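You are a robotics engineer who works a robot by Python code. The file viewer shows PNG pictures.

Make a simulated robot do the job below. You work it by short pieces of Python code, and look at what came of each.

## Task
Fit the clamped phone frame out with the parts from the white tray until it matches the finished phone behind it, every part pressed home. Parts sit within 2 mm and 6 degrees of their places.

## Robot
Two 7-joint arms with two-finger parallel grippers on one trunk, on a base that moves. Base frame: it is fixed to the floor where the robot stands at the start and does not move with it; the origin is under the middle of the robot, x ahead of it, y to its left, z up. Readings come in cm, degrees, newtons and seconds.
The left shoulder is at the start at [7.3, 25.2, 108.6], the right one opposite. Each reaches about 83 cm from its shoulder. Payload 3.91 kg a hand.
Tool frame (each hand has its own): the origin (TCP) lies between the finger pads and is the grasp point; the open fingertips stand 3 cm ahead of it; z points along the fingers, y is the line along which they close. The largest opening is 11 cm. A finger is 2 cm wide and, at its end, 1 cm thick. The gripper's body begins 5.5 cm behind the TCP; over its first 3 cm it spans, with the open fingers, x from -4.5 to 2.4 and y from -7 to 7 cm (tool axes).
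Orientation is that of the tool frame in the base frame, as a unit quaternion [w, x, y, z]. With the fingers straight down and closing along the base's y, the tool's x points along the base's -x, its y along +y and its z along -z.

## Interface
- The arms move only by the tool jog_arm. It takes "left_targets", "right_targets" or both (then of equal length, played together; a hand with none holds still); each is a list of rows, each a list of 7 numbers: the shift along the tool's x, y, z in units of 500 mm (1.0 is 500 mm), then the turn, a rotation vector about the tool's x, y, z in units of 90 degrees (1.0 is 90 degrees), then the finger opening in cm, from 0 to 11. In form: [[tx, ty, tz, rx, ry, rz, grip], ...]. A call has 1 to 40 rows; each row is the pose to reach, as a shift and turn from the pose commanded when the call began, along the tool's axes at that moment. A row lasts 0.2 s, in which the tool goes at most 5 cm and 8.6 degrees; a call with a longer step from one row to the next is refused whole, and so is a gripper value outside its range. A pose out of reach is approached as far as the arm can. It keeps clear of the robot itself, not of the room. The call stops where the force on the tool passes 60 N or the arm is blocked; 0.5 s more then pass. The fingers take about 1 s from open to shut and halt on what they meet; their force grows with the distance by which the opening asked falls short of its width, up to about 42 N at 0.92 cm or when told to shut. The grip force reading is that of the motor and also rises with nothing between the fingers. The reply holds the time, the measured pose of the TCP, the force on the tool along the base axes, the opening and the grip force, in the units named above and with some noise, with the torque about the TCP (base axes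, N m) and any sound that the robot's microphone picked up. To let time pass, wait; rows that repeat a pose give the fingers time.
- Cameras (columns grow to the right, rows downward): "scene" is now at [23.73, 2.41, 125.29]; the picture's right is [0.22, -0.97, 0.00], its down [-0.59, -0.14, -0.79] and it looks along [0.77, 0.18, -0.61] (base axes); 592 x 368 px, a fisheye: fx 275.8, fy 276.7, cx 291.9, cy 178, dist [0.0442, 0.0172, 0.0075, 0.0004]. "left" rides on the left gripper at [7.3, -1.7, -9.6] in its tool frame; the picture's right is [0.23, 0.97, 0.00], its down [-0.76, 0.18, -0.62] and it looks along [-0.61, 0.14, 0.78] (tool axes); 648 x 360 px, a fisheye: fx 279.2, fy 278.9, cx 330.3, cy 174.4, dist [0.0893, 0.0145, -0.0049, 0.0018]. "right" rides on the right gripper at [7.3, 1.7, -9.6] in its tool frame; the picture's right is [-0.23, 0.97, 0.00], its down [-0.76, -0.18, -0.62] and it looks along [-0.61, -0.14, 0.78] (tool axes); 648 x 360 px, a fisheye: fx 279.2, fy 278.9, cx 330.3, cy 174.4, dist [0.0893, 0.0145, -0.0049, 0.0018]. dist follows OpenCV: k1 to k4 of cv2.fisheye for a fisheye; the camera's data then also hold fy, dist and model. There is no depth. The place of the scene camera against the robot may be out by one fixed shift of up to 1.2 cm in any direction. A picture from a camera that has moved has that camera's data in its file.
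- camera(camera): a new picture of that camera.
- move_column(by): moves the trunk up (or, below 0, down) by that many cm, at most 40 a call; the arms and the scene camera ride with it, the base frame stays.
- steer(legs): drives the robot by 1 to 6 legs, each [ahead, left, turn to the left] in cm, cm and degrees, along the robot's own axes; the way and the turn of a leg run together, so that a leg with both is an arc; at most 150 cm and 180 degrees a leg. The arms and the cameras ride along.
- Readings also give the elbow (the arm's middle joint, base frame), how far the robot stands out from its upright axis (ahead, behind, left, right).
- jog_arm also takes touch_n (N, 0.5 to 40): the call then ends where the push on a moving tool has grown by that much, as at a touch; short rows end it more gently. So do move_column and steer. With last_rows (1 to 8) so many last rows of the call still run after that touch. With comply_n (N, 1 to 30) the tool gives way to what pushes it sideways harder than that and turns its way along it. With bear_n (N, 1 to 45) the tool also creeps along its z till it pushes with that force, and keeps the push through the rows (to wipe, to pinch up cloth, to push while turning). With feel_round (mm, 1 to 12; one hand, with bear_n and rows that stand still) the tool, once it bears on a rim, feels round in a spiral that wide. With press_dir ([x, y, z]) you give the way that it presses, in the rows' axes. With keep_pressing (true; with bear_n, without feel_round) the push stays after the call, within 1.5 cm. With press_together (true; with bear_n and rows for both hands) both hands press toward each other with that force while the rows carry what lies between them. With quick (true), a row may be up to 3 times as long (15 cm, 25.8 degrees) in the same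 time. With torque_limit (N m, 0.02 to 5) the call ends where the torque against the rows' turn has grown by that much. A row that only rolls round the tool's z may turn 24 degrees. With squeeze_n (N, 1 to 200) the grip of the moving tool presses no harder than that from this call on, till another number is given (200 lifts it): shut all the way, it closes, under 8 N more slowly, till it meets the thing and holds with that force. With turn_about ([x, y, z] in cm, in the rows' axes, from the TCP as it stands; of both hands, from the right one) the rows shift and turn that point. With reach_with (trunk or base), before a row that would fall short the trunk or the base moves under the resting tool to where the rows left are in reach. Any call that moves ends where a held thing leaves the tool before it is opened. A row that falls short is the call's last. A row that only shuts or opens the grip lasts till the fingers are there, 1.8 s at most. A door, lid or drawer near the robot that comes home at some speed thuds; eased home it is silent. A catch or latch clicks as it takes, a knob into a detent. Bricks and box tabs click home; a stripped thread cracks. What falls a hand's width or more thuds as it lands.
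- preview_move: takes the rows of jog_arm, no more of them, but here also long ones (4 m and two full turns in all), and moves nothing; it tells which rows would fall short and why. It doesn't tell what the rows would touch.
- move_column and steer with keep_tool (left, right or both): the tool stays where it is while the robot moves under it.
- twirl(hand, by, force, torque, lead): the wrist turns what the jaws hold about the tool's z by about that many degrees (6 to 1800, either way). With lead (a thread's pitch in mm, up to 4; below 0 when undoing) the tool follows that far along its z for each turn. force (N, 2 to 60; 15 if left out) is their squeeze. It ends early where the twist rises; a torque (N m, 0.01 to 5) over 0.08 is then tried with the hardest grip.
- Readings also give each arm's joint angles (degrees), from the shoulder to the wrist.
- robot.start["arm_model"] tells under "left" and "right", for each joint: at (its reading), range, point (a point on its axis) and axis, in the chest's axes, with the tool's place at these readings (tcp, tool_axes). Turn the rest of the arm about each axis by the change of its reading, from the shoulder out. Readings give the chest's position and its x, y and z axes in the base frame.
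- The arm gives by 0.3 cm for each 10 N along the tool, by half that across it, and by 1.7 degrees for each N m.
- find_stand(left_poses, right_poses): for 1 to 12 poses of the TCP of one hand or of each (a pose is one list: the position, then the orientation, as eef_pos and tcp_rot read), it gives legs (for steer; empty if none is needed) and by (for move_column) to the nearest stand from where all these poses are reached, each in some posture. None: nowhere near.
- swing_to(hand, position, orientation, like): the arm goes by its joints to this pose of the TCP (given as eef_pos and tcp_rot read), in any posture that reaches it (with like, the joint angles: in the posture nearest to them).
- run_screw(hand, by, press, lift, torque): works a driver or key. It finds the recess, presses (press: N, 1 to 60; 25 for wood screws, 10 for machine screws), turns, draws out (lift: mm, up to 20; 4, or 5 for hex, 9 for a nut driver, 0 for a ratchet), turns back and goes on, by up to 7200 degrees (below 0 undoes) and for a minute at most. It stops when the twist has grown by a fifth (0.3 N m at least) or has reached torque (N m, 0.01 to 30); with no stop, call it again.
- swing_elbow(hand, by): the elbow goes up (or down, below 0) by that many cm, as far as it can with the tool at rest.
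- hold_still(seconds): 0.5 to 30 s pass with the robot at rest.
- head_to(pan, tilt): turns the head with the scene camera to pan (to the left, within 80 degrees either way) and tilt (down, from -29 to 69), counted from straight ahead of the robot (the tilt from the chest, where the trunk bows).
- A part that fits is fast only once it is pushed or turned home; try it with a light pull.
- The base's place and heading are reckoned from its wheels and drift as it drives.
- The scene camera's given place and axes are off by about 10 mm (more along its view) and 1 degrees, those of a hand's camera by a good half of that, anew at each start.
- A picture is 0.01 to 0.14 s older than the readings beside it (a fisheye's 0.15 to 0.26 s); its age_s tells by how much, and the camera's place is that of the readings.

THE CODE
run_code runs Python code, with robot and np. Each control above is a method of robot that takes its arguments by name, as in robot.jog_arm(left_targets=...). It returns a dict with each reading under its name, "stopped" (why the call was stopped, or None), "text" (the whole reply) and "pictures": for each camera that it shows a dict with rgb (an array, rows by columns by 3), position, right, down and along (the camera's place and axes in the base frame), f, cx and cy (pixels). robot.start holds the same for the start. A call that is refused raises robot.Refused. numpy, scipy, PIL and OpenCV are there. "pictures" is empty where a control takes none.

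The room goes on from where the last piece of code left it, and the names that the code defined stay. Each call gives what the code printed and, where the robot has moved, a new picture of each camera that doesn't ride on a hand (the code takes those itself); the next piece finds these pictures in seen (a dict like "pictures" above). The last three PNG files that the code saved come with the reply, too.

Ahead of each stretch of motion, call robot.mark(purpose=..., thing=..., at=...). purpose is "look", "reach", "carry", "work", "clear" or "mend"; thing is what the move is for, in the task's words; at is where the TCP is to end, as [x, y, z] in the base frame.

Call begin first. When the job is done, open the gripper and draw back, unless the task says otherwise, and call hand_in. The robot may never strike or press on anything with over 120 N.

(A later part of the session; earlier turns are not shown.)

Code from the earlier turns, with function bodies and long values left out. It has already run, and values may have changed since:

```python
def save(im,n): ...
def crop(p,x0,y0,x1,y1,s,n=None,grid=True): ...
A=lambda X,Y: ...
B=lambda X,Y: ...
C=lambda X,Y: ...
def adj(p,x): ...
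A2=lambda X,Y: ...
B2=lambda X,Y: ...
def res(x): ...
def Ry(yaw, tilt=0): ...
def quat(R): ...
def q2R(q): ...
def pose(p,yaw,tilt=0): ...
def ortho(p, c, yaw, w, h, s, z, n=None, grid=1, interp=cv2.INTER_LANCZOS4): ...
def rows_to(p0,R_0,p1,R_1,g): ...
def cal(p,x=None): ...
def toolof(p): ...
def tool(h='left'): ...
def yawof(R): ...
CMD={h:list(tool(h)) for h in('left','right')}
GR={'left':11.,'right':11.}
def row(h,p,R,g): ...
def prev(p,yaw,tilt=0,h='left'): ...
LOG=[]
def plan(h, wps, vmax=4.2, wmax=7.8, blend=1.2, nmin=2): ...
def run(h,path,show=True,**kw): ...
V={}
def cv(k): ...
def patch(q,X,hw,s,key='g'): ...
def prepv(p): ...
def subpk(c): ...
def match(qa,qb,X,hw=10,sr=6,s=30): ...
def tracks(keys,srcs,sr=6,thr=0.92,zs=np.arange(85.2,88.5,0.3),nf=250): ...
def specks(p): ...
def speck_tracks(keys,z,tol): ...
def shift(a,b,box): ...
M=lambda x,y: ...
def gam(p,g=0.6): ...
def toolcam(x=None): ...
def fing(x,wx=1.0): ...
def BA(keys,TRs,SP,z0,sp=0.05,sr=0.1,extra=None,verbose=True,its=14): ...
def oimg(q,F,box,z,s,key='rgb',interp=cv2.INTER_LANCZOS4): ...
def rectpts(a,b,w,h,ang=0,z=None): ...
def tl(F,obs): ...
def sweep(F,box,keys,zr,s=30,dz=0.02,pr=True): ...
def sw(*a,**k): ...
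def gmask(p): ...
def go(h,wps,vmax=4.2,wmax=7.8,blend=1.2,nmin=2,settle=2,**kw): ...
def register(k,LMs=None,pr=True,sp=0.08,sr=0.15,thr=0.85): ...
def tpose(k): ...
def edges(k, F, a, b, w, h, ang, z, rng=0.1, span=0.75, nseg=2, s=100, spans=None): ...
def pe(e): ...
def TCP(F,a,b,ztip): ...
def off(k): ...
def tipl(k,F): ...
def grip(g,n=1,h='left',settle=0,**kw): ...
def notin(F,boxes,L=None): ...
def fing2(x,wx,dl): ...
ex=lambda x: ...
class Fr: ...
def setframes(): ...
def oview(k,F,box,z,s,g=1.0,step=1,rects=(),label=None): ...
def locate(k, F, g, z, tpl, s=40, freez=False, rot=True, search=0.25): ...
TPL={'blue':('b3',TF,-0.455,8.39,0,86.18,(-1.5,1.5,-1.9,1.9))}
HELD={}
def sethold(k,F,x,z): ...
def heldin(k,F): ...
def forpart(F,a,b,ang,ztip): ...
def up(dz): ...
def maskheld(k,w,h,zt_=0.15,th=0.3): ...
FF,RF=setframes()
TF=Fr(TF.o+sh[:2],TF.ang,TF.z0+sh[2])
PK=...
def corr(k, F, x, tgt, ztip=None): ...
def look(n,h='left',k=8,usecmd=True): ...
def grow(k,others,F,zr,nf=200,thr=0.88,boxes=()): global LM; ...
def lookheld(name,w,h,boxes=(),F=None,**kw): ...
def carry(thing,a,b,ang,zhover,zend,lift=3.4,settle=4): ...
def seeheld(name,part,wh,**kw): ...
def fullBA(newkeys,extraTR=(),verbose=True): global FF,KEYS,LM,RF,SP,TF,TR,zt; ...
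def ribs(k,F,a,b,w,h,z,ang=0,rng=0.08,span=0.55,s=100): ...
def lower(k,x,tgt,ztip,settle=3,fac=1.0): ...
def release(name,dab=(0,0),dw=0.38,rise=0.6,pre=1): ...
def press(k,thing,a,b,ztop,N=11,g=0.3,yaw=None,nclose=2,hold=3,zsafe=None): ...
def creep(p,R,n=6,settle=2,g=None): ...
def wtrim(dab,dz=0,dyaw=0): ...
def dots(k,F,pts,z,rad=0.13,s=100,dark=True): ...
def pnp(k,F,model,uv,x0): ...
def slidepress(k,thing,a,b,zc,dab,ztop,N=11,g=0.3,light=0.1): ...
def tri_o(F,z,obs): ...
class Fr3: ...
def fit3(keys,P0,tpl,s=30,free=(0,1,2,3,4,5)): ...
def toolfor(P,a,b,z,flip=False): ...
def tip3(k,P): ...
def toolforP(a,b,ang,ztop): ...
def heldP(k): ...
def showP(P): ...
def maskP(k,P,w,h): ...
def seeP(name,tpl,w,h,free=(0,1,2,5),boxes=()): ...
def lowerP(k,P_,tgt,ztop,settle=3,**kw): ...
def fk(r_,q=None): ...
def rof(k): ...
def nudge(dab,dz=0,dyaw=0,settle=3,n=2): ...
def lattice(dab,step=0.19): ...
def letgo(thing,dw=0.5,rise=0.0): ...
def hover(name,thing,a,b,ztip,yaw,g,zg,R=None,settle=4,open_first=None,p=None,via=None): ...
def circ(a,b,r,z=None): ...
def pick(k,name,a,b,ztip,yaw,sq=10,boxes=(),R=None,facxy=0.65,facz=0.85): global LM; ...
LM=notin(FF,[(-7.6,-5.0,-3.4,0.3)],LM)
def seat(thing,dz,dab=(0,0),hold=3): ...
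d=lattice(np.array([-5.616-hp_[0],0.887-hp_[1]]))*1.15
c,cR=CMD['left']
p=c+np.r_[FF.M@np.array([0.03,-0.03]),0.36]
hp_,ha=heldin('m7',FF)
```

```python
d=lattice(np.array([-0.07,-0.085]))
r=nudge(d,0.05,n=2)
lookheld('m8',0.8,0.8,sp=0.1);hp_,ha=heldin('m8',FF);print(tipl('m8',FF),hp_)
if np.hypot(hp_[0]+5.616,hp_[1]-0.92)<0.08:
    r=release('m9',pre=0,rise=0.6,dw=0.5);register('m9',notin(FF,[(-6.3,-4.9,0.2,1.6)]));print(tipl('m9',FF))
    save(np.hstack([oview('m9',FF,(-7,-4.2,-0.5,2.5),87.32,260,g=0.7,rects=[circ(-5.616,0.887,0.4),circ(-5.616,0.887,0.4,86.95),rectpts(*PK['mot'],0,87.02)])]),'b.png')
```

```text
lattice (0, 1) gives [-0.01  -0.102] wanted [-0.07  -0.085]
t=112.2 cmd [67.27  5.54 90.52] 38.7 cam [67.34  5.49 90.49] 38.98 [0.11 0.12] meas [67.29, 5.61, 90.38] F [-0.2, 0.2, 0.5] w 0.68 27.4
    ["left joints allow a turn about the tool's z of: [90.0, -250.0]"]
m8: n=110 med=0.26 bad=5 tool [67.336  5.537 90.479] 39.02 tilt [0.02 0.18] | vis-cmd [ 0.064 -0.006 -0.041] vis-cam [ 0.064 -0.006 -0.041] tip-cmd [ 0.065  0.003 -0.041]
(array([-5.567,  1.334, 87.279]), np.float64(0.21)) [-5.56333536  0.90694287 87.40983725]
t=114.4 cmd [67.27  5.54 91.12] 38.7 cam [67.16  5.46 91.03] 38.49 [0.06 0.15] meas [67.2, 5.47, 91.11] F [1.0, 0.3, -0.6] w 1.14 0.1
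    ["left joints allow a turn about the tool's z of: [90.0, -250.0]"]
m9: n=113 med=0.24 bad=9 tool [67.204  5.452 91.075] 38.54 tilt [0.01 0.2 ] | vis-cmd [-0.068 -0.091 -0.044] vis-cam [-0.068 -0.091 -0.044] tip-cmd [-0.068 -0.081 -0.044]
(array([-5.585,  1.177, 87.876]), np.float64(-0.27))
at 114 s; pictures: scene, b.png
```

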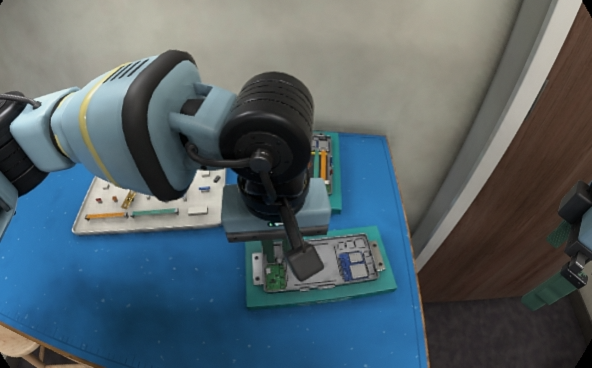

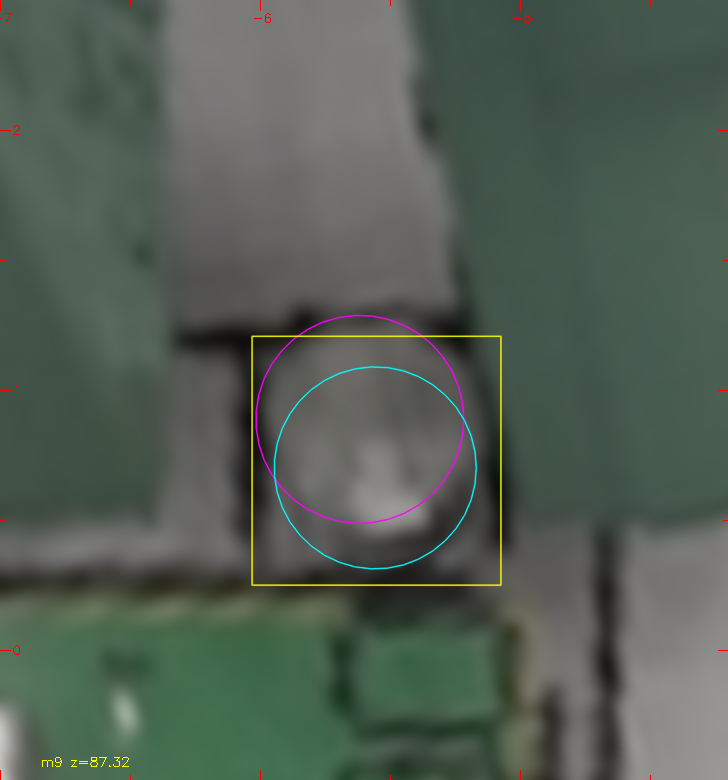

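```python
r=press('m9','vibration motor',-5.58,1.0,87.35,N=10,g=0.2)
look('m10');register('m10',notin(FF,[(-6.3,-4.9,0.2,1.6)]),sp=0.25);print(tipl('m10',FF))
```

```text
t=116.8 cmd [67.14  5.43 90.28] 38.7 cam [67.09  5.34 90.57] 38.37 [0.09 0.09] meas [67.14, 5.4, 90.59] F [-2.0, 0.0, 9.1] w 0.0 0.0
    ["left joints allow a turn about the tool's z of: [90.0, -250.0]", 'heard: snap']
mean force [-2.24, 0.38, 8.73] tip z meas 87.39
m10: n=110 med=0.23 bad=6 tool [67.14   5.377 90.584] 38.49 tilt [0.1  0.21] | vis-cmd [ 0.003 -0.052  0.3  ] vis-cam [ 0.003 -0.052  0.3  ] tip-cmd [ 0.008 -0.041  0.3  ]
(array([-5.563,  1.084, 87.384]), np.float64(-0.32))
at 117 s; pictures: scene
```

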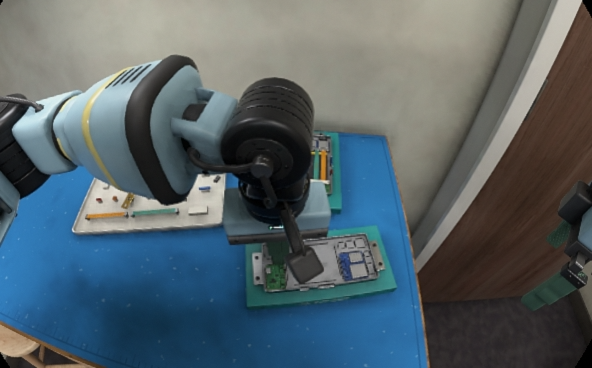

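```python
def symc(k,F,a,b,ang,z,box):
    # centre of a half-turn symmetric pattern
    for i in range(2):
        x,c=locate(k,F,(a,b,ang+180),z,(k,F,a,b,ang,z,box),rot=False,search=0.2);a,b=(a+x[0])/2,(b+x[1])/2
    return round(a,3),round(b,3),c
print(sw(RF,(-7.3,-5.3,1.7,3.2),['ref1','ref2','fr1','tr1'],(87.1,87.7),dz=0.01),symc('ref1',RF,-6.3,2.45,0,87.42,(-1.05,1.05,-0.75,0.75)))
print(sw(TF,(4.5,6.6,8.5,10.0),['b1','m1','s1','tr1'],(86.1,86.8),dz=0.01))
a,b,c=symc('b1',TF,5.55,9.2,0,86.47,(-1.05,1.05,-0.75,0.75));print(a,b,c)
r=hover('p1','loudspeaker',a,b,87.3,40,3.3,86.35)
print(sw(TF,(4.5,6.6,8.5,10.0),['p1','m1','s1','tr1'],(86.1,86.8),dz=0.01))
a,b,c=symc('p1',TF,a,b,0,86.47,(-1.05,1.05,-0.75,0.75));print(a,b,c)
pe(edges('p1',TF,a,b,2.55,1.95,0,86.47))
save(np.hstack([oview('p1',TF,(a-2,a+2,b-2,b+2),86.47,190,g=0.7,rects=[(a,b,2.55,1.95,0)]),oview('ref1',RF,(-8.3,-4.3,0.45,4.45),87.42,190,g=0.7,rects=[(-6.31,2.46,2.55,1.95,0)])]),'b.png')
```

```text
{'ref1/ref2': (87.42, 0.87), 'ref1/fr1': (87.41, 0.86), 'ref1/tr1': (87.42, 0.99), 'ref2/fr1': (87.41, 0.7), 'ref2/tr1': (87.42, 0.86), 'fr1/tr1': (87.42, 0.84)} (np.float64(-6.275), np.float64(2.444), np.float32(0.986))
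{'b1/m1': (86.55, 0.99), 'b1/s1': (86.52, 0.65), 'b1/tr1': (86.5, 0.94), 'm1/s1': (86.53, 0.66), 'm1/tr1': (86.49, 0.93), 's1/tr1': (86.51, 0.61)}
5.556 9.213 0.992
t=119.9 cmd [76.79 36.3  90.46] 40.0 cam [76.79 36.31 90.26] 39.98 [ 0.17 -0.03] meas [76.81, 36.32, 90.27] F [0.9, 0.8, 0.0] w 3.27 0.0
    ["left joints allow a turn about the tool's z of: [30.0, -300.0]"]
[119.2, 32.9, -88.3, 62.9, -91.3, 90.6, -136.2]
p1: n=55 med=0.24 bad=9 tool [76.742 36.301 90.288] 39.87 tilt [ 0.04 -0.05] | vis-cmd [-0.05   0.006 -0.173] vis-cam [-0.05   0.006 -0.173] tip-cmd [-0.048  0.003 -0.173]
(array([ 5.523,  9.178, 87.127]), np.float64(-0.13))
{'p1/m1': (86.52, 0.98), 'p1/s1': (86.52, 0.68), 'p1/tr1': (86.48, 0.93), 'm1/s1': (86.53, 0.66), 'm1/tr1': (86.49, 0.93), 's1/tr1': (86.51, 0.61)}
5.536 9.216 0.984
L: +0.008(17) +0.001(14)  R: +0.023(10) +0.015(8)  B: +0.053(4) +0.066(3)  T: -0.005(10) -0.017(8)
at 120 s; pictures: scene, b.png
```

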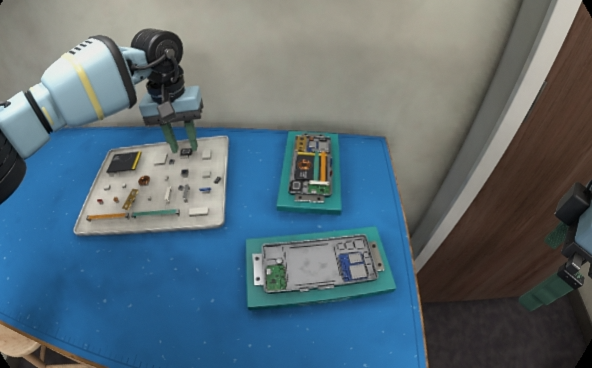

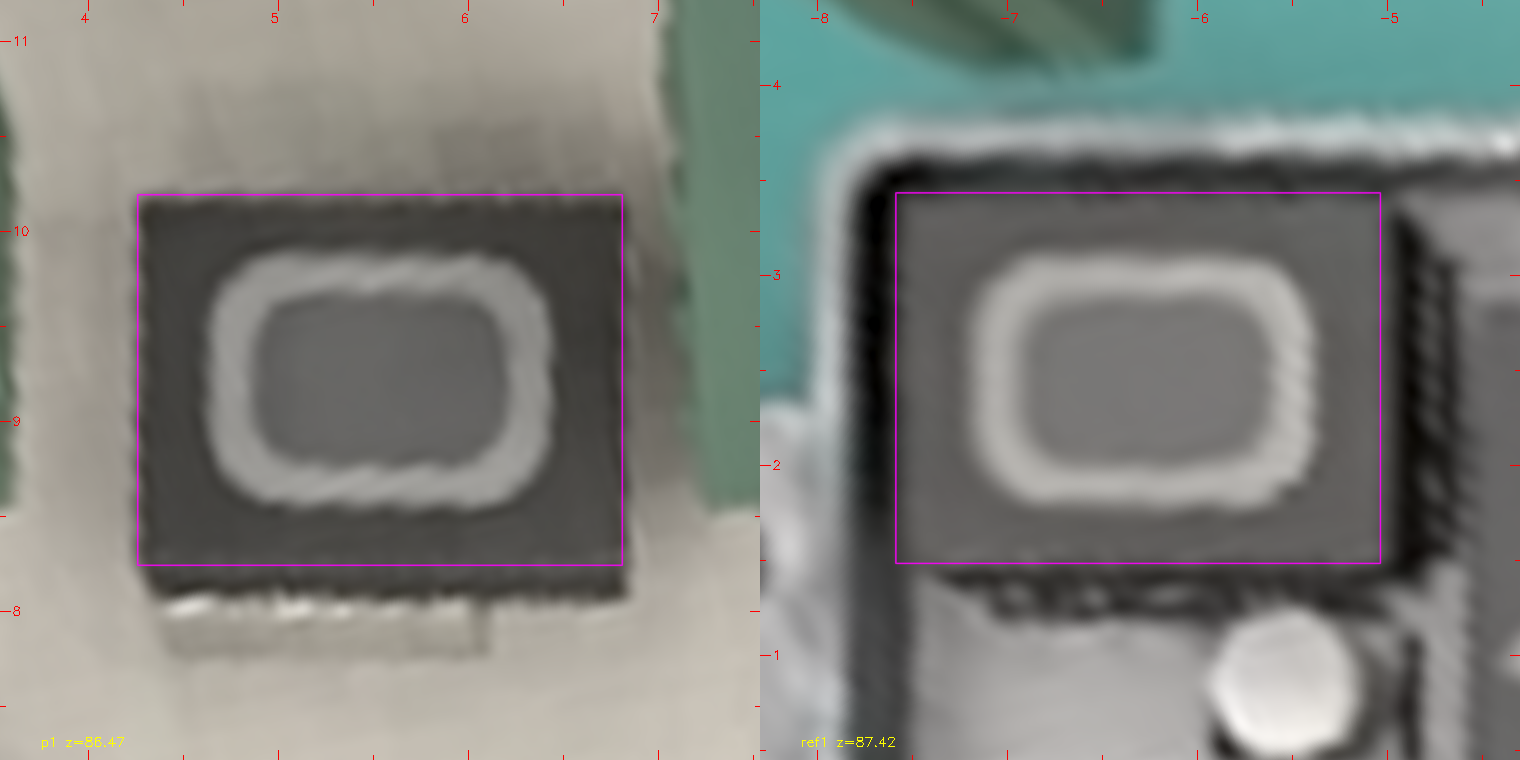

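```python
a,b,c=symc('p1',TF,a,b,0,86.51,(-1.05,1.05,-0.75,0.75));TPL['spk']=('p1',TF,a,b,0,86.51,(-1.05,1.05,-0.8,0.8))
r=pick('p1','p2',a,b,86.37,40,boxes=[(3.8,7.3,7.6,10.7)],facz=0.7)
x,c=locate('p2',TF,(a,b,0),86.51,TPL['spk']);print(x,c);sethold('p2',TF,x,86.51)
assert 2.7<HELD['p'][2]<2.97 and 2.3<r['left_width']<2.7
tgt=(-6.30,2.455,0)
LM=notin(FF,[(-6.3,-4.9,0.2,1.6)],LM)
r=carry('loudspeaker',*tgt,87.9,87.6)
x=seeheld('p3','spk',(2.55,1.95));print(locate('p3',FF,x[:3],x[3],TPL['spk'],freez=True))
```

```text
t=121.8 cmd [76.8  36.29 89.65] 40.1 cam [76.6  36.34 89.44] 39.89 [ 0.07 -0.01] meas [76.63, 36.31, 89.54] F [-1.2, 1.1, -0.4] w 2.55 7.6
    ["left joints allow a turn about the tool's z of: [30.0, -300.0]"]
p2: n=41 med=0.31 bad=7 tool [76.72  36.254 89.482] 39.9 tilt [ 0.01 -0.11] | vis-cmd [-0.081 -0.038 -0.17 ] vis-cam [-0.081 -0.038 -0.17 ] tip-cmd [-0.081 -0.043 -0.17 ]
(array([ 5.546,  9.128, 86.321]), np.float64(-0.1))
[ 5.559  9.179  0.036 86.51 ] 0.987
in hand [-0.051 -0.013  2.811] -89.87
t=124.9 cmd [67.7  6.8 91.1] 38.7 cam [67.66  6.62 90.99] 38.37 [-0.05 -0.33] meas [67.72, 6.77, 91.15] F [-0.2, -0.4, 0.4] w 2.55 7.9
    ["left joints allow a turn about the tool's z of: [90.0, -250.0]"]
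[120.7, 23.9, -89.3, 110.2, -89.1, 90.4, -81.4]
p3: n=105 med=0.23 bad=5 tool [67.724  6.652 91.055] 38.52 tilt [-0.09 -0.25] | vis-cmd [ 0.021 -0.147 -0.045] vis-cam [ 0.021 -0.147 -0.045] tip-cmd [ 0.016 -0.16  -0.045]
tips (array([-6.178,  2.316, 87.855]), np.float64(-0.29)) expected [-6.165  2.368 88.045] -0.16 seen [-6.164  2.37  -0.158 88.045] 0.985
(array([-6.17 ,  2.389, -0.148, 88.01 ]), np.float32(0.985))
at 125 s; pictures: scene
```

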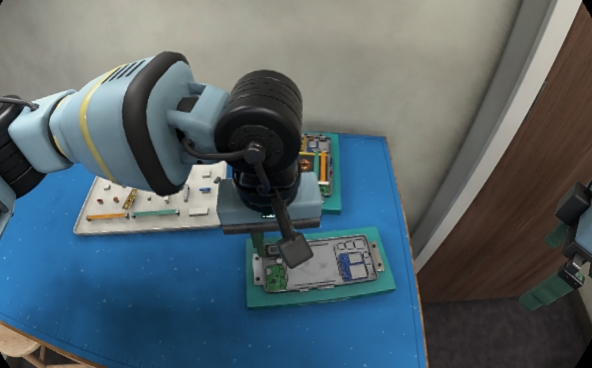

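```python
def servo(pre,see,x,k,tgt,ztip,tol=0.055,maxit=3,ztol=0.09):
    for i in range(maxit):
        e=np.array(tgt[:2])-x[:2];dz=ztip-tipl(k,FF)[0][2];da=tgt[2]-x[2]
        if abs(e).max()<tol and dz>-ztol and abs(da)<0.7: break
        d=lattice(e)
        if not d.any() and dz>-ztol and abs(da)<0.7: break
        r=nudge(d,dz if abs(dz)>0.05 else 0,da if abs(da)>0.3 else 0,n=3 if abs(dz)>0.2 else 2)
        k=f'{pre}{i}';x=see(k)
        if r['left_wrist_force'][2]>3.5: print('contact');break
    return x,k
x,k=servo('p4',lambda k:seeheld(k,'spk',(2.55,1.95)),x,'p3',tgt,87.63)
save(oview(k,FF,(-9,-3.5,0,4.8),87.1,170,g=0.7,rects=[rectpts(*PK['spk']),rectpts(x[0],x[1],2.55,1.95,x[2],x[3]-0.47)]),'a.png')
```

```text
lattice (1, 0) gives [-0.104  0.09 ] wanted [-0.136  0.085]
t=126.2 cmd [67.71  6.92 90.87] 38.7 cam [67.74  6.9  90.82] 38.5 [-0.02 -0.24] meas [67.65, 6.99, 90.87] F [1.2, 0.1, -0.5] w 2.55 7.6
    ["left joints allow a turn about the tool's z of: [90.0, -250.0]"]
p40: n=102 med=0.23 bad=7 tool [67.765  6.874 90.839] 38.52 tilt [-0.11 -0.26] | vis-cmd [ 0.057 -0.047 -0.036] vis-cam [ 0.057 -0.047 -0.036] tip-cmd [ 0.051 -0.06  -0.036]
tips (array([-6.326,  2.486, 87.639]), np.float64(-0.28)) expected [-6.313  2.538 87.828] -0.15 seen [-6.311  2.539 -0.119 87.828] 0.984
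lattice (0, 1) gives [-0.005 -0.102] wanted [ 0.011 -0.084]
t=127.3 cmd [67.63  6.87 90.87] 38.7 cam [67.55  6.78 90.83] 38.49 [-0.06 -0.45] meas [67.48, 6.84, 90.88] F [-0.5, 0.2, 0.6] w 2.55 7.9
    ["left joints allow a turn about the tool's z of: [90.0, -250.0]"]
p41: n=105 med=0.24 bad=7 tool [67.684  6.822 90.836] 38.53 tilt [-0.12 -0.26] | vis-cmd [ 0.049 -0.046 -0.038] vis-cam [ 0.049 -0.046 -0.038] tip-cmd [ 0.043 -0.059 -0.038]
tips (array([-6.337,  2.39 , 87.637]), np.float64(-0.27)) expected [-6.324  2.442 87.826] -0.14 seen [-6.322  2.444 -0.111 87.826] 0.984
at 127 s; pictures: scene, a.png
```

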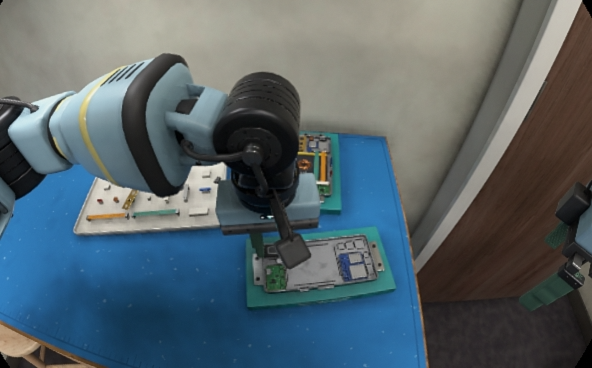

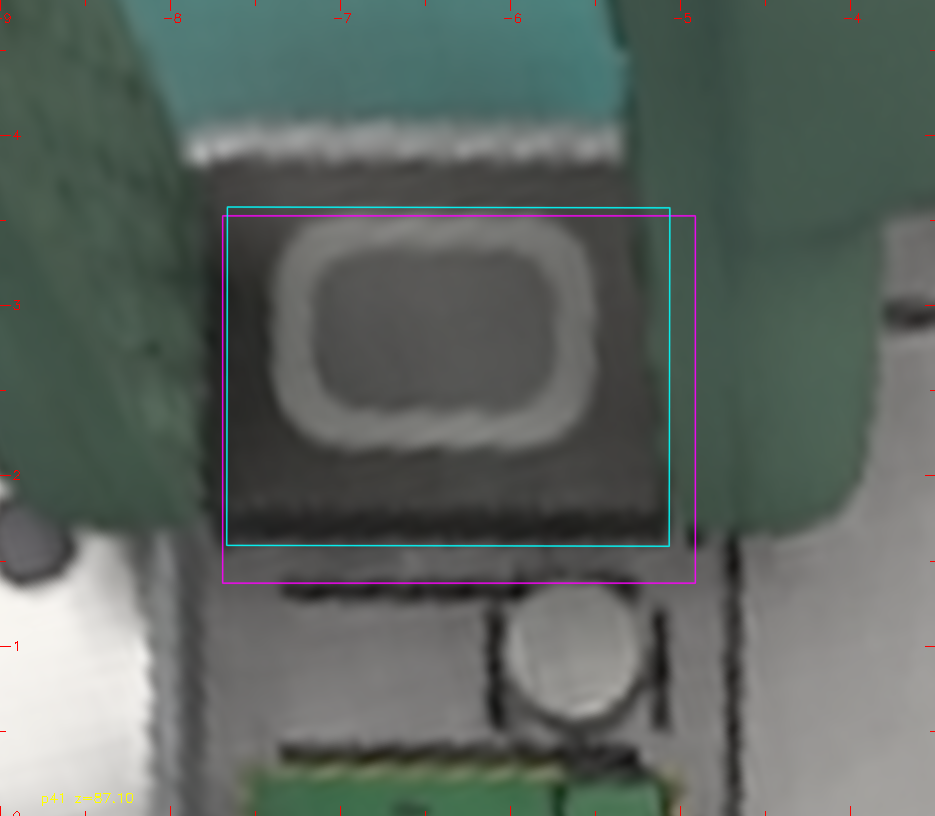

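```python
def drop(name,boxes,dw=0.4,n=4):
    c,cR=CMD['left'];w=LOG[-1][5]['left_width']+dw
    r=run('left',[(c,cR,w)]*n);look(name);register(name,notin(FF,boxes));print(tipl(name,FF));return r
r=drop('p5',[(-7.9,-4.7,1.2,4)])
x,c=locate('p5',FF,tgt,87.42,TPL['spk']);print(x,c,locate('p5',FF,tgt,87.42,TPL['spk'],freez=True))
save(oview('p5',FF,(-9,-3.5,0,4.8),87.42,170,g=0.7,rects=[rectpts(*PK['spk'],0,87.02),rectpts(*tgt[:2],2.55,1.95,0,87.42)]),'a.png')
```

```text
t=128.5 cmd [67.63  6.87 90.87] 38.7 cam [67.54  6.78 90.83] 38.49 [-0.07 -0.44] meas [67.48, 6.84, 90.88] F [0.0, -0.1, -0.1] w 2.96 0.1
    ["left joints allow a turn about the tool's z of: [90.0, -250.0]"]
p5: n=106 med=0.26 bad=9 tool [67.682  6.825 90.836] 38.52 tilt [-0.12 -0.27] | vis-cmd [ 0.047 -0.043 -0.039] vis-cam [ 0.047 -0.043 -0.039] tip-cmd [ 0.041 -0.057 -0.039]
(array([-6.34 ,  2.39 , 87.636]), np.float64(-0.28))
[-6.328  2.454 -0.052 87.42 ] 0.99 (array([-6.327,  2.45 , -0.058, 87.426]), np.float32(0.99))
at 129 s; pictures: scene, a.png
```

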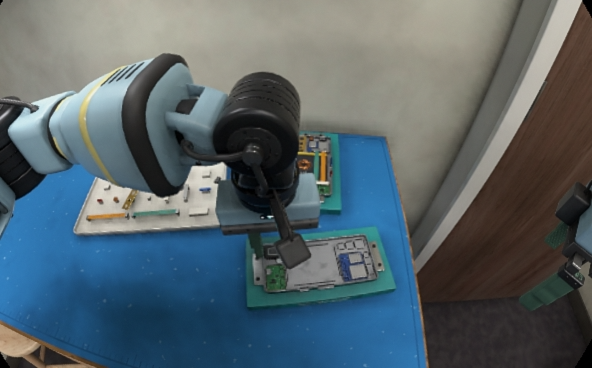

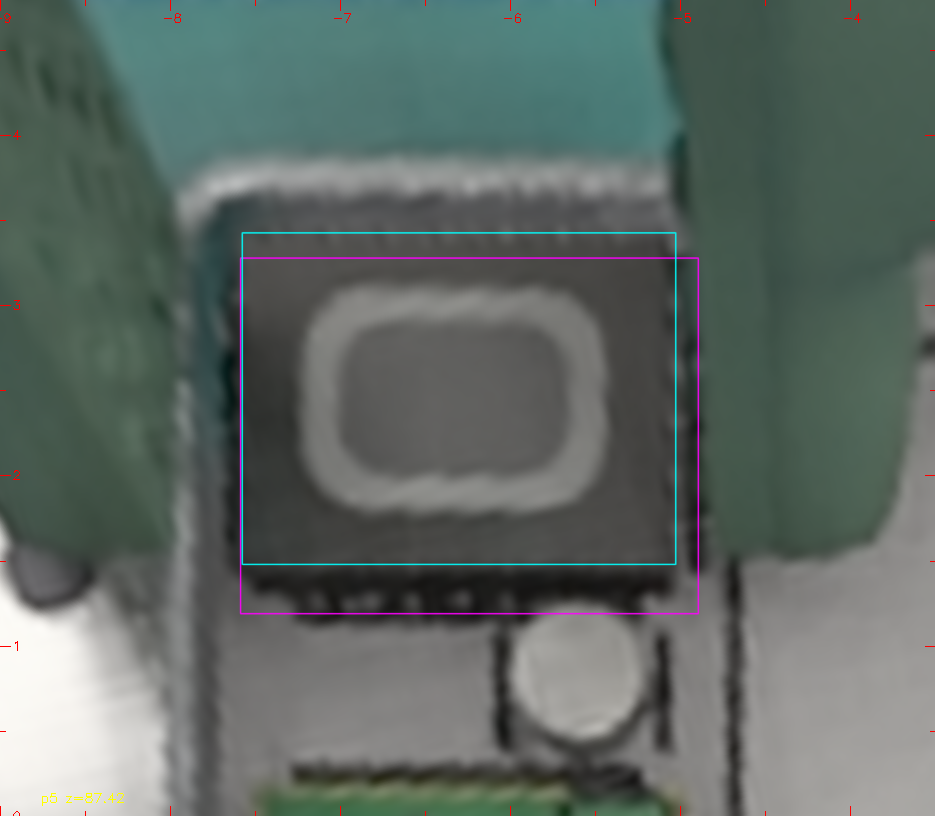

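```python
def press(k,thing,a,b,ztop,N=8,g=0.3,yaw=None,hold=3,zsafe=None,R=None):
    d,dy=off(k);R=(CMD['left'][1] if yaw is None else Ry(yaw)) if R is None else R
    robot.mark(purpose='work',thing=thing,at=TCP(FF,a,b,ztop).round(1).tolist())
    zc=ztop+0.07;z1=max(zc+0.3,zsafe or 0);c,cR=CMD['left'];p1=TCP(FF,a,b,z1)-d
    path=plan('left',[(np.r_[c[:2],p1[2]],cR,None),(p1,R,None)],vmax=1.2,nmin=3,blend=0.3)
    path=[(p,R_,g) for p,R_,_ in path]
    if abs(GR['left']-g)>1.5: path+=[path[-1]]
    ze=zc-0.033*N
    zs=list(np.linspace(z1,ze,max(3,int(np.ceil((z1-ze)/0.2))+1))[1:])+[ze]*hold
    r=run('left',path+[(TCP(FF,a,b,z)-d,R,g) for z in zs]);print('mean force',r.get('left_mean force'),'tip z meas',round(r['left_eef_pos'][2]-3-FF.z0,2));r['snap']='snap' in r['text'];return r
r=press('p5','loudspeaker',-6.25,2.2,87.42)
```

```text
t=132.1 cmd [67.54  6.68 90.47] 38.7 cam [67.38  6.61 90.75] 38.36 [ 0.06 -0.27] meas [67.49, 6.68, 90.63] F [0.3, -0.8, 6.4] w 0.21 0.0
    ["left joints allow a turn about the tool's z of: [90.0, -250.0]", 'heard: snap']
mean force [0.33, -0.33, 6.95] tip z meas 87.43
at 132 s; pictures: scene
```

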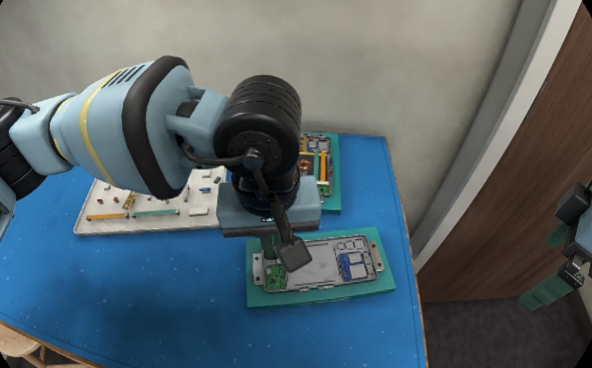

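```python
LM=notin(FF,[(-7.9,-4.7,1.2,3.6)],LM)
print('lens mid',sw(TF,(1.95,2.75,6.95,7.7),['m1','p1','s1','B1'],(85.6,86.2),dz=0.01))
print('lens big',sw(TF,(5.6,6.7,2.4,3.5),['m1','p1','s1','B1','tr1'],(86.3,87),dz=0.01))
save(np.vstack([np.hstack([oview(k,TF,(0.4,4.2,5.8,8.8),85.72,100,g=0.8,rects=[(2.33,7.3,1.05,1.05,-4)]) for k in('m1','p1','s1','B1')]),np.hstack([oview(k,TF,(4.3,8.1,1.4,4.4),86.47,100,g=0.8,rects=[(6.17,2.95,1.35,1.35,0)]) for k in('m1','p1','s1','B1')])]),'a.png')
save(np.vstack([oview(k,RF,(2.6,8.2,1,3.9),87.52,140,g=0.8,rects=[circ(3.79,2.35,0.25),circ(5.15,2.35,0.32),circ(6.68,2.35,0.4),(5.35,2.35,4.5,1.9,0)]) for k in('ref1','ref2','tr1')]),'b.png')
```

```text
lens mid {'m1/p1': (85.88, 0.73), 'm1/s1': (85.93, 0.81), 'm1/B1': (85.64, 0.46), 'p1/s1': (85.89, 0.73), 'p1/B1': (85.83, 0.48), 's1/B1': (85.92, 0.38)}
lens big {'m1/p1': (86.67, 0.42), 'm1/s1': (86.61, 0.79), 'm1/B1': (86.59, 0.88), 'm1/tr1': (86.61, 0.75), 'p1/s1': (86.59, 0.4), 'p1/B1': (86.54, 0.42), 'p1/tr1': (86.65, 0.4), 's1/B1': (86.6, 0.84), 's1/tr1': (86.62, 0.8), 'B1/tr1': (86.6, 0.75)}
at 132 s; pictures: a.png, b.png
```

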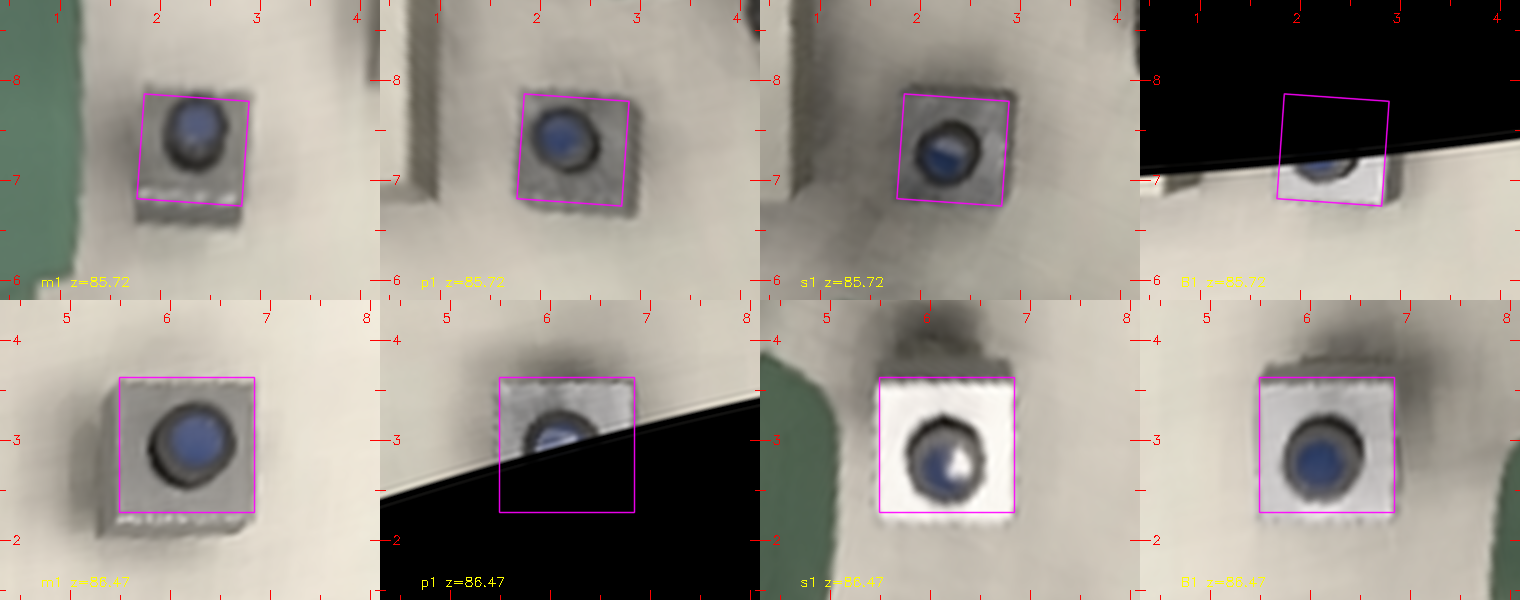

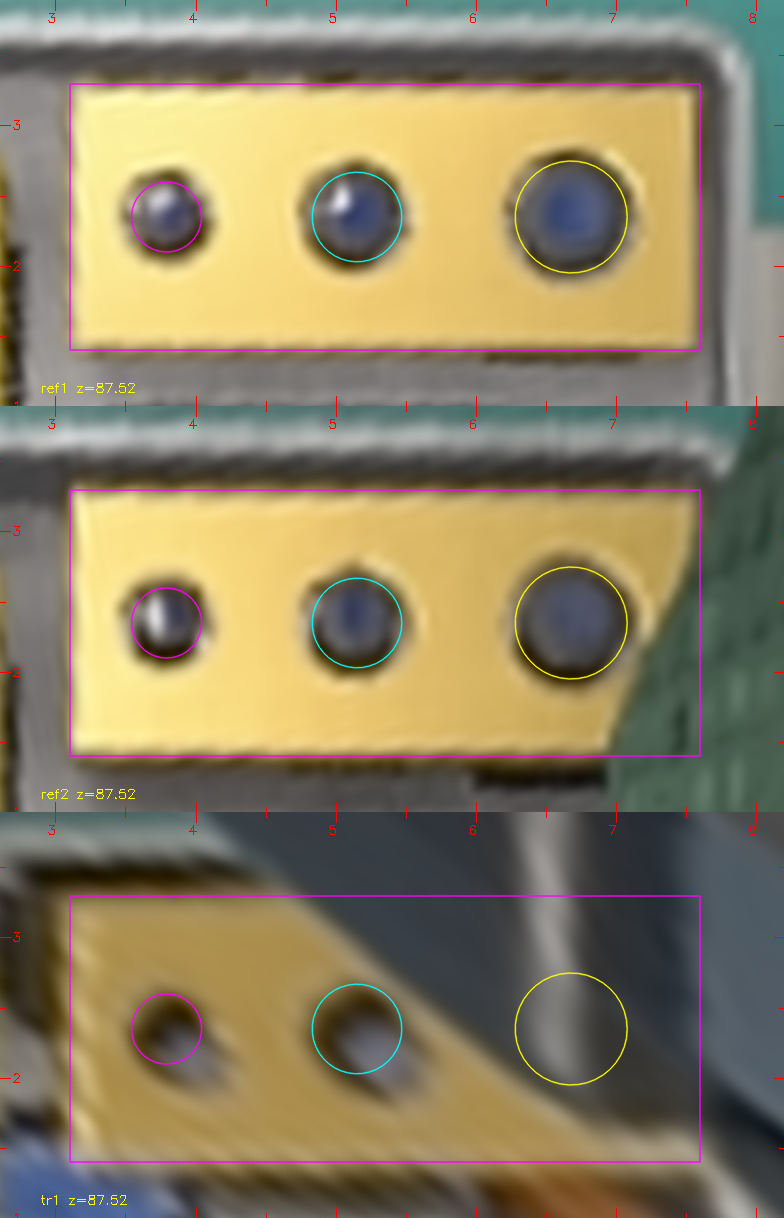

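```python
import inspect
save(oview('p1',TF,(-14,14,-9,12),85.9,45,g=0.9),'a.png')
save(oview('ref1',RF,(-8.5,8.5,-4.5,4.5),87.4,80,g=0.8),'b.png')
save(oview('p5',FF,(-8.5,8.5,-4.5,4.5),87.1,80,g=0.8),'c.png')
print(RF.z0,FF.z0,TF.z0)
```

```text
0.20587673911485638 0.19982980651326443 0.16092725311031517
at 132 s; pictures: a.png, b.png, c.png
```

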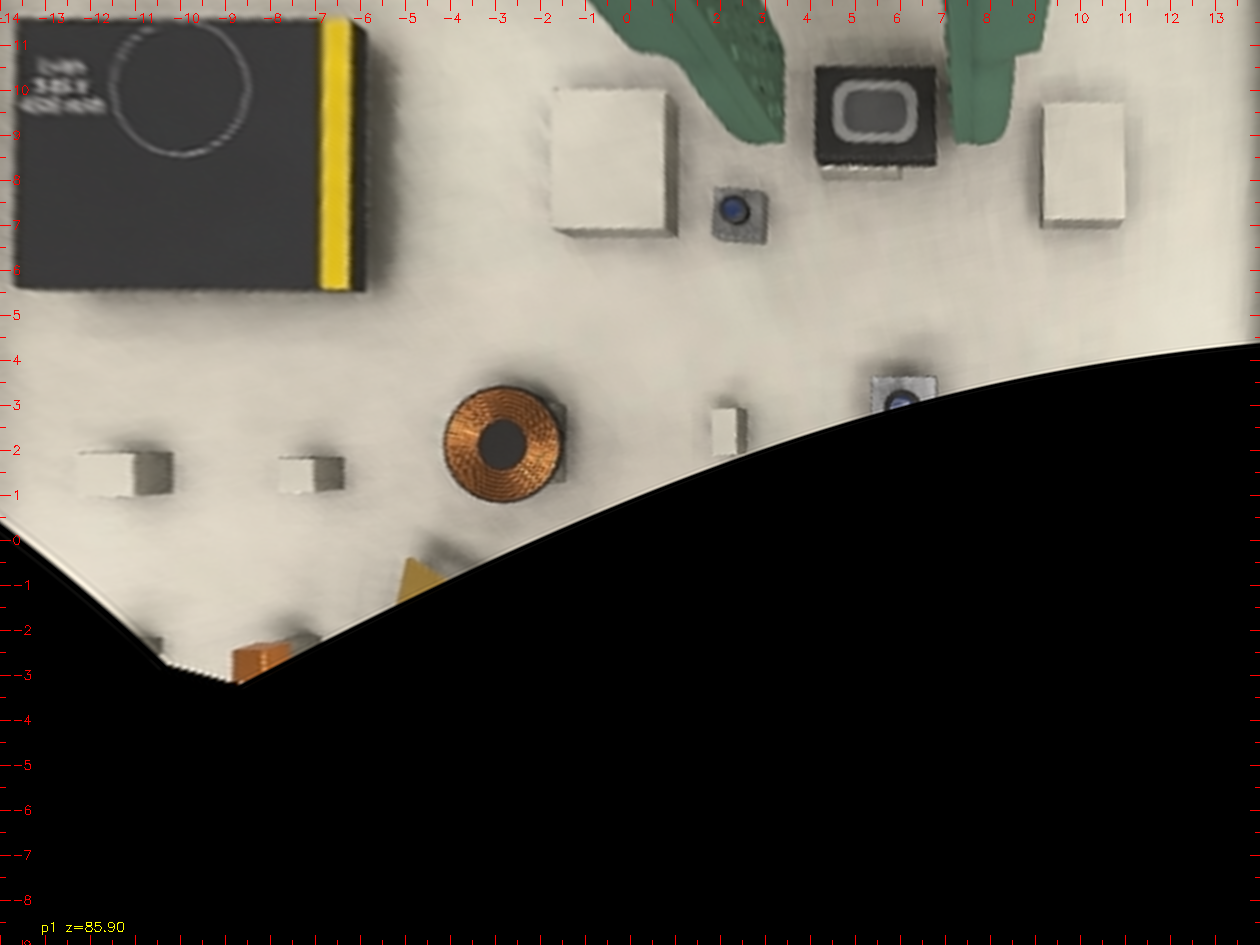

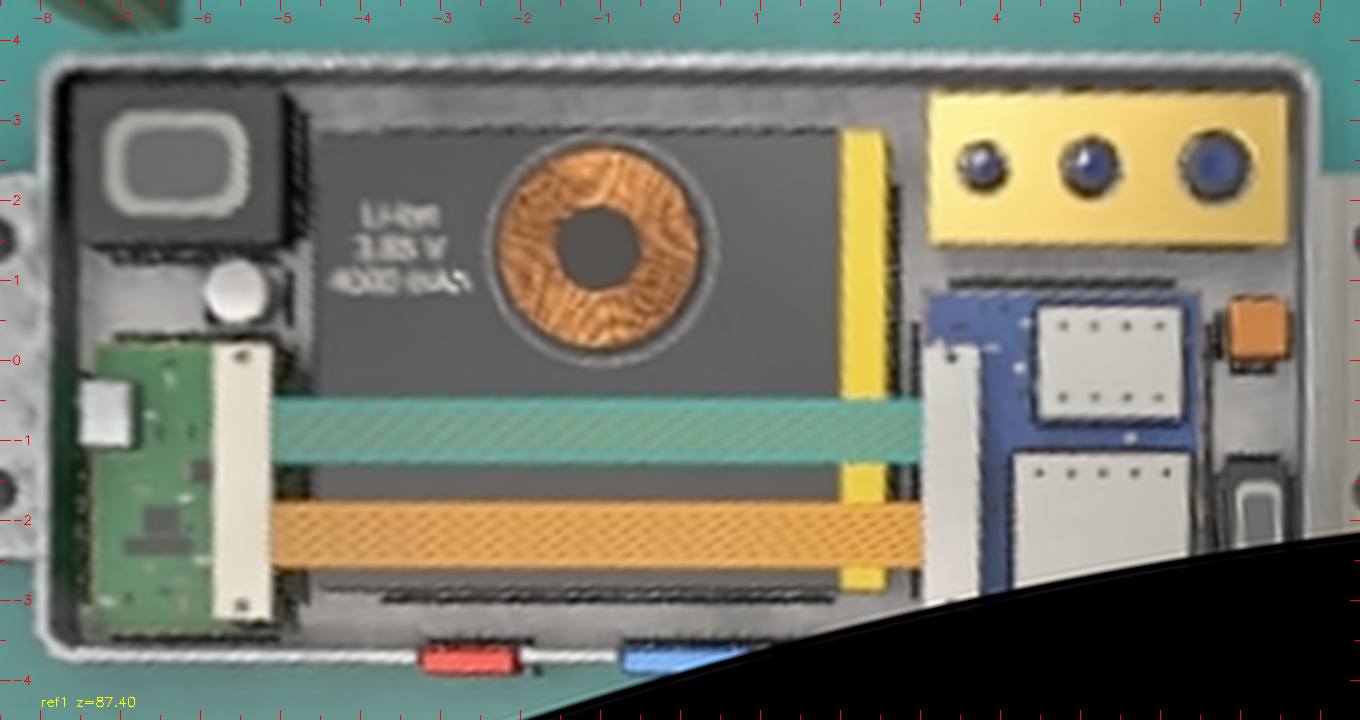

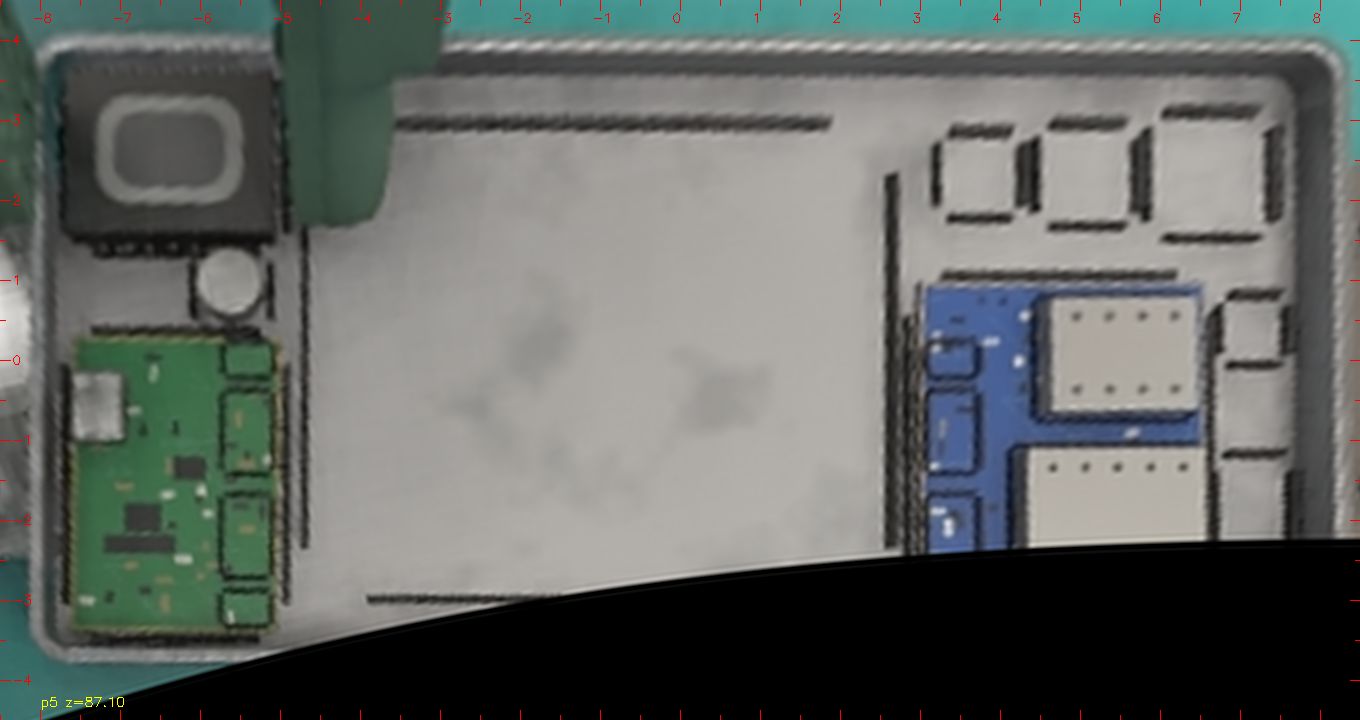

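```python
LM=notin(FF,[(-7.9,-4.7,1.1,3.8)],LM)
r=hover('c1','mid camera',2.33,7.30,86.55,126,2.0,85.6)
save(oview('c1',TF,(-1,8,3,11),85.72,110,g=1.0,rects=[(2.33,7.30,1.05,1.05,-4)]),'a.png')
save(V['c1']['rgb'],'b.png')
```

```text
t=136.0 cmd [73.25 37.54 89.71] 126.0 cam [73.08 37.4  89.53] 125.78 [0.07 0.08] meas [72.94, 37.35, 89.74] F [0.4, 0.0, -0.3] w 1.98 0.0
    ["left joints allow a turn about the tool's z of: [120.0, -220.0]"]
[120.6, 40.2, -91.0, 72.5, -89.7, 89.2, -47.9]
c1: n=20 med=0.47 bad=5 tool [73.174 37.355 89.577] 125.82 tilt [-0.18  0.11] | vis-cmd [-0.079 -0.181 -0.134] vis-cam [-0.079 -0.181 -0.134] tip-cmd [-0.088 -0.176 -0.134]
(array([ 2.408,  7.119, 86.416]), np.float64(85.82))
at 136 s; pictures: scene, a.png, b.png
```

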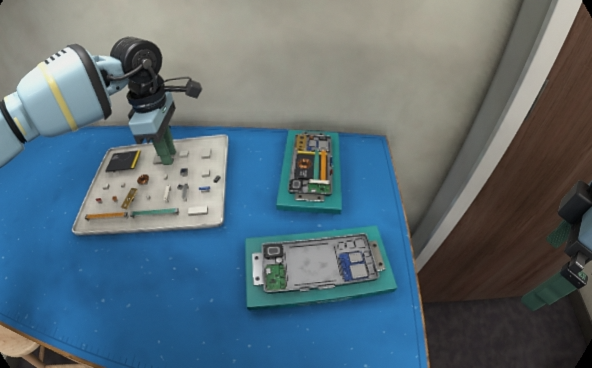

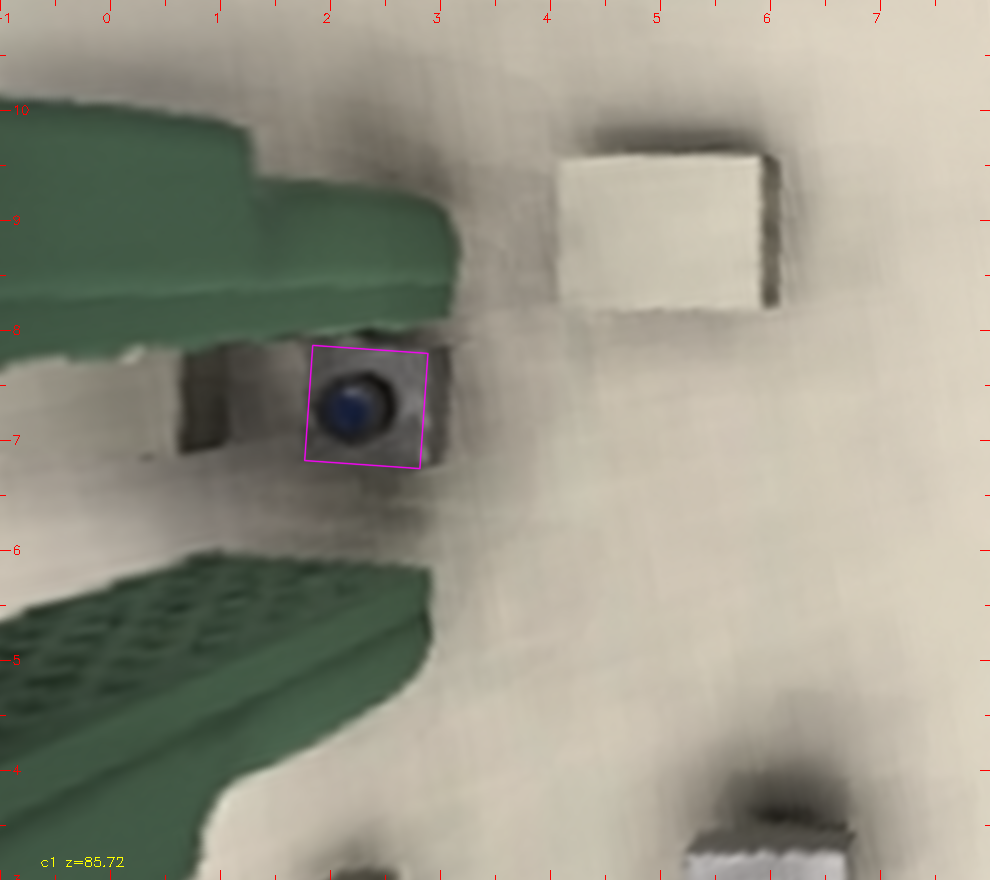

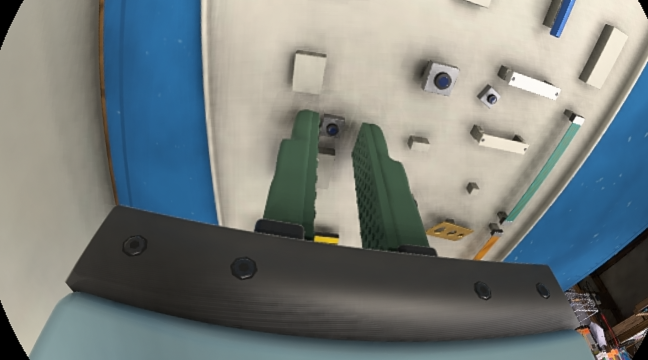

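```python
ims=[]
for k in('c1','p1','m1'):
    pe(edges(k,TF,2.33,7.30,1.05,1.05,-4,85.72,rng=0.08))
    ims.append(oview(k,TF,(1.2,3.6,6.2,8.4),85.72,180,g=0.7,rects=[(2.33,7.30,1.05,1.05,-4),circ(2.33,7.30,0.3,85.89)]))
save(np.hstack(ims),'a.png')
save(oview('c1',TF,(-8,14,-8,6),86.4,55,g=1.0),'b.png')
```

```text
L: -0.073(4) +0.036(5)  R: +0.059(8) +0.016(7)  B: -0.043(0) +0.055(1)  T: +0.076(3) +0.021(10)
L: +0.042(12) +0.039(11)  R: +0.038(5) +0.005(6)  B: +0.090(8) +0.090(8)  T: +0.074(10) +0.051(12)
L: +0.067(2) +0.087(1)  R: +0.032(10) +0.046(13)  B: +0.029(8) +0.012(10)  T: +0.057(12) +0.071(13)
at 136 s; pictures: a.png, b.png
```

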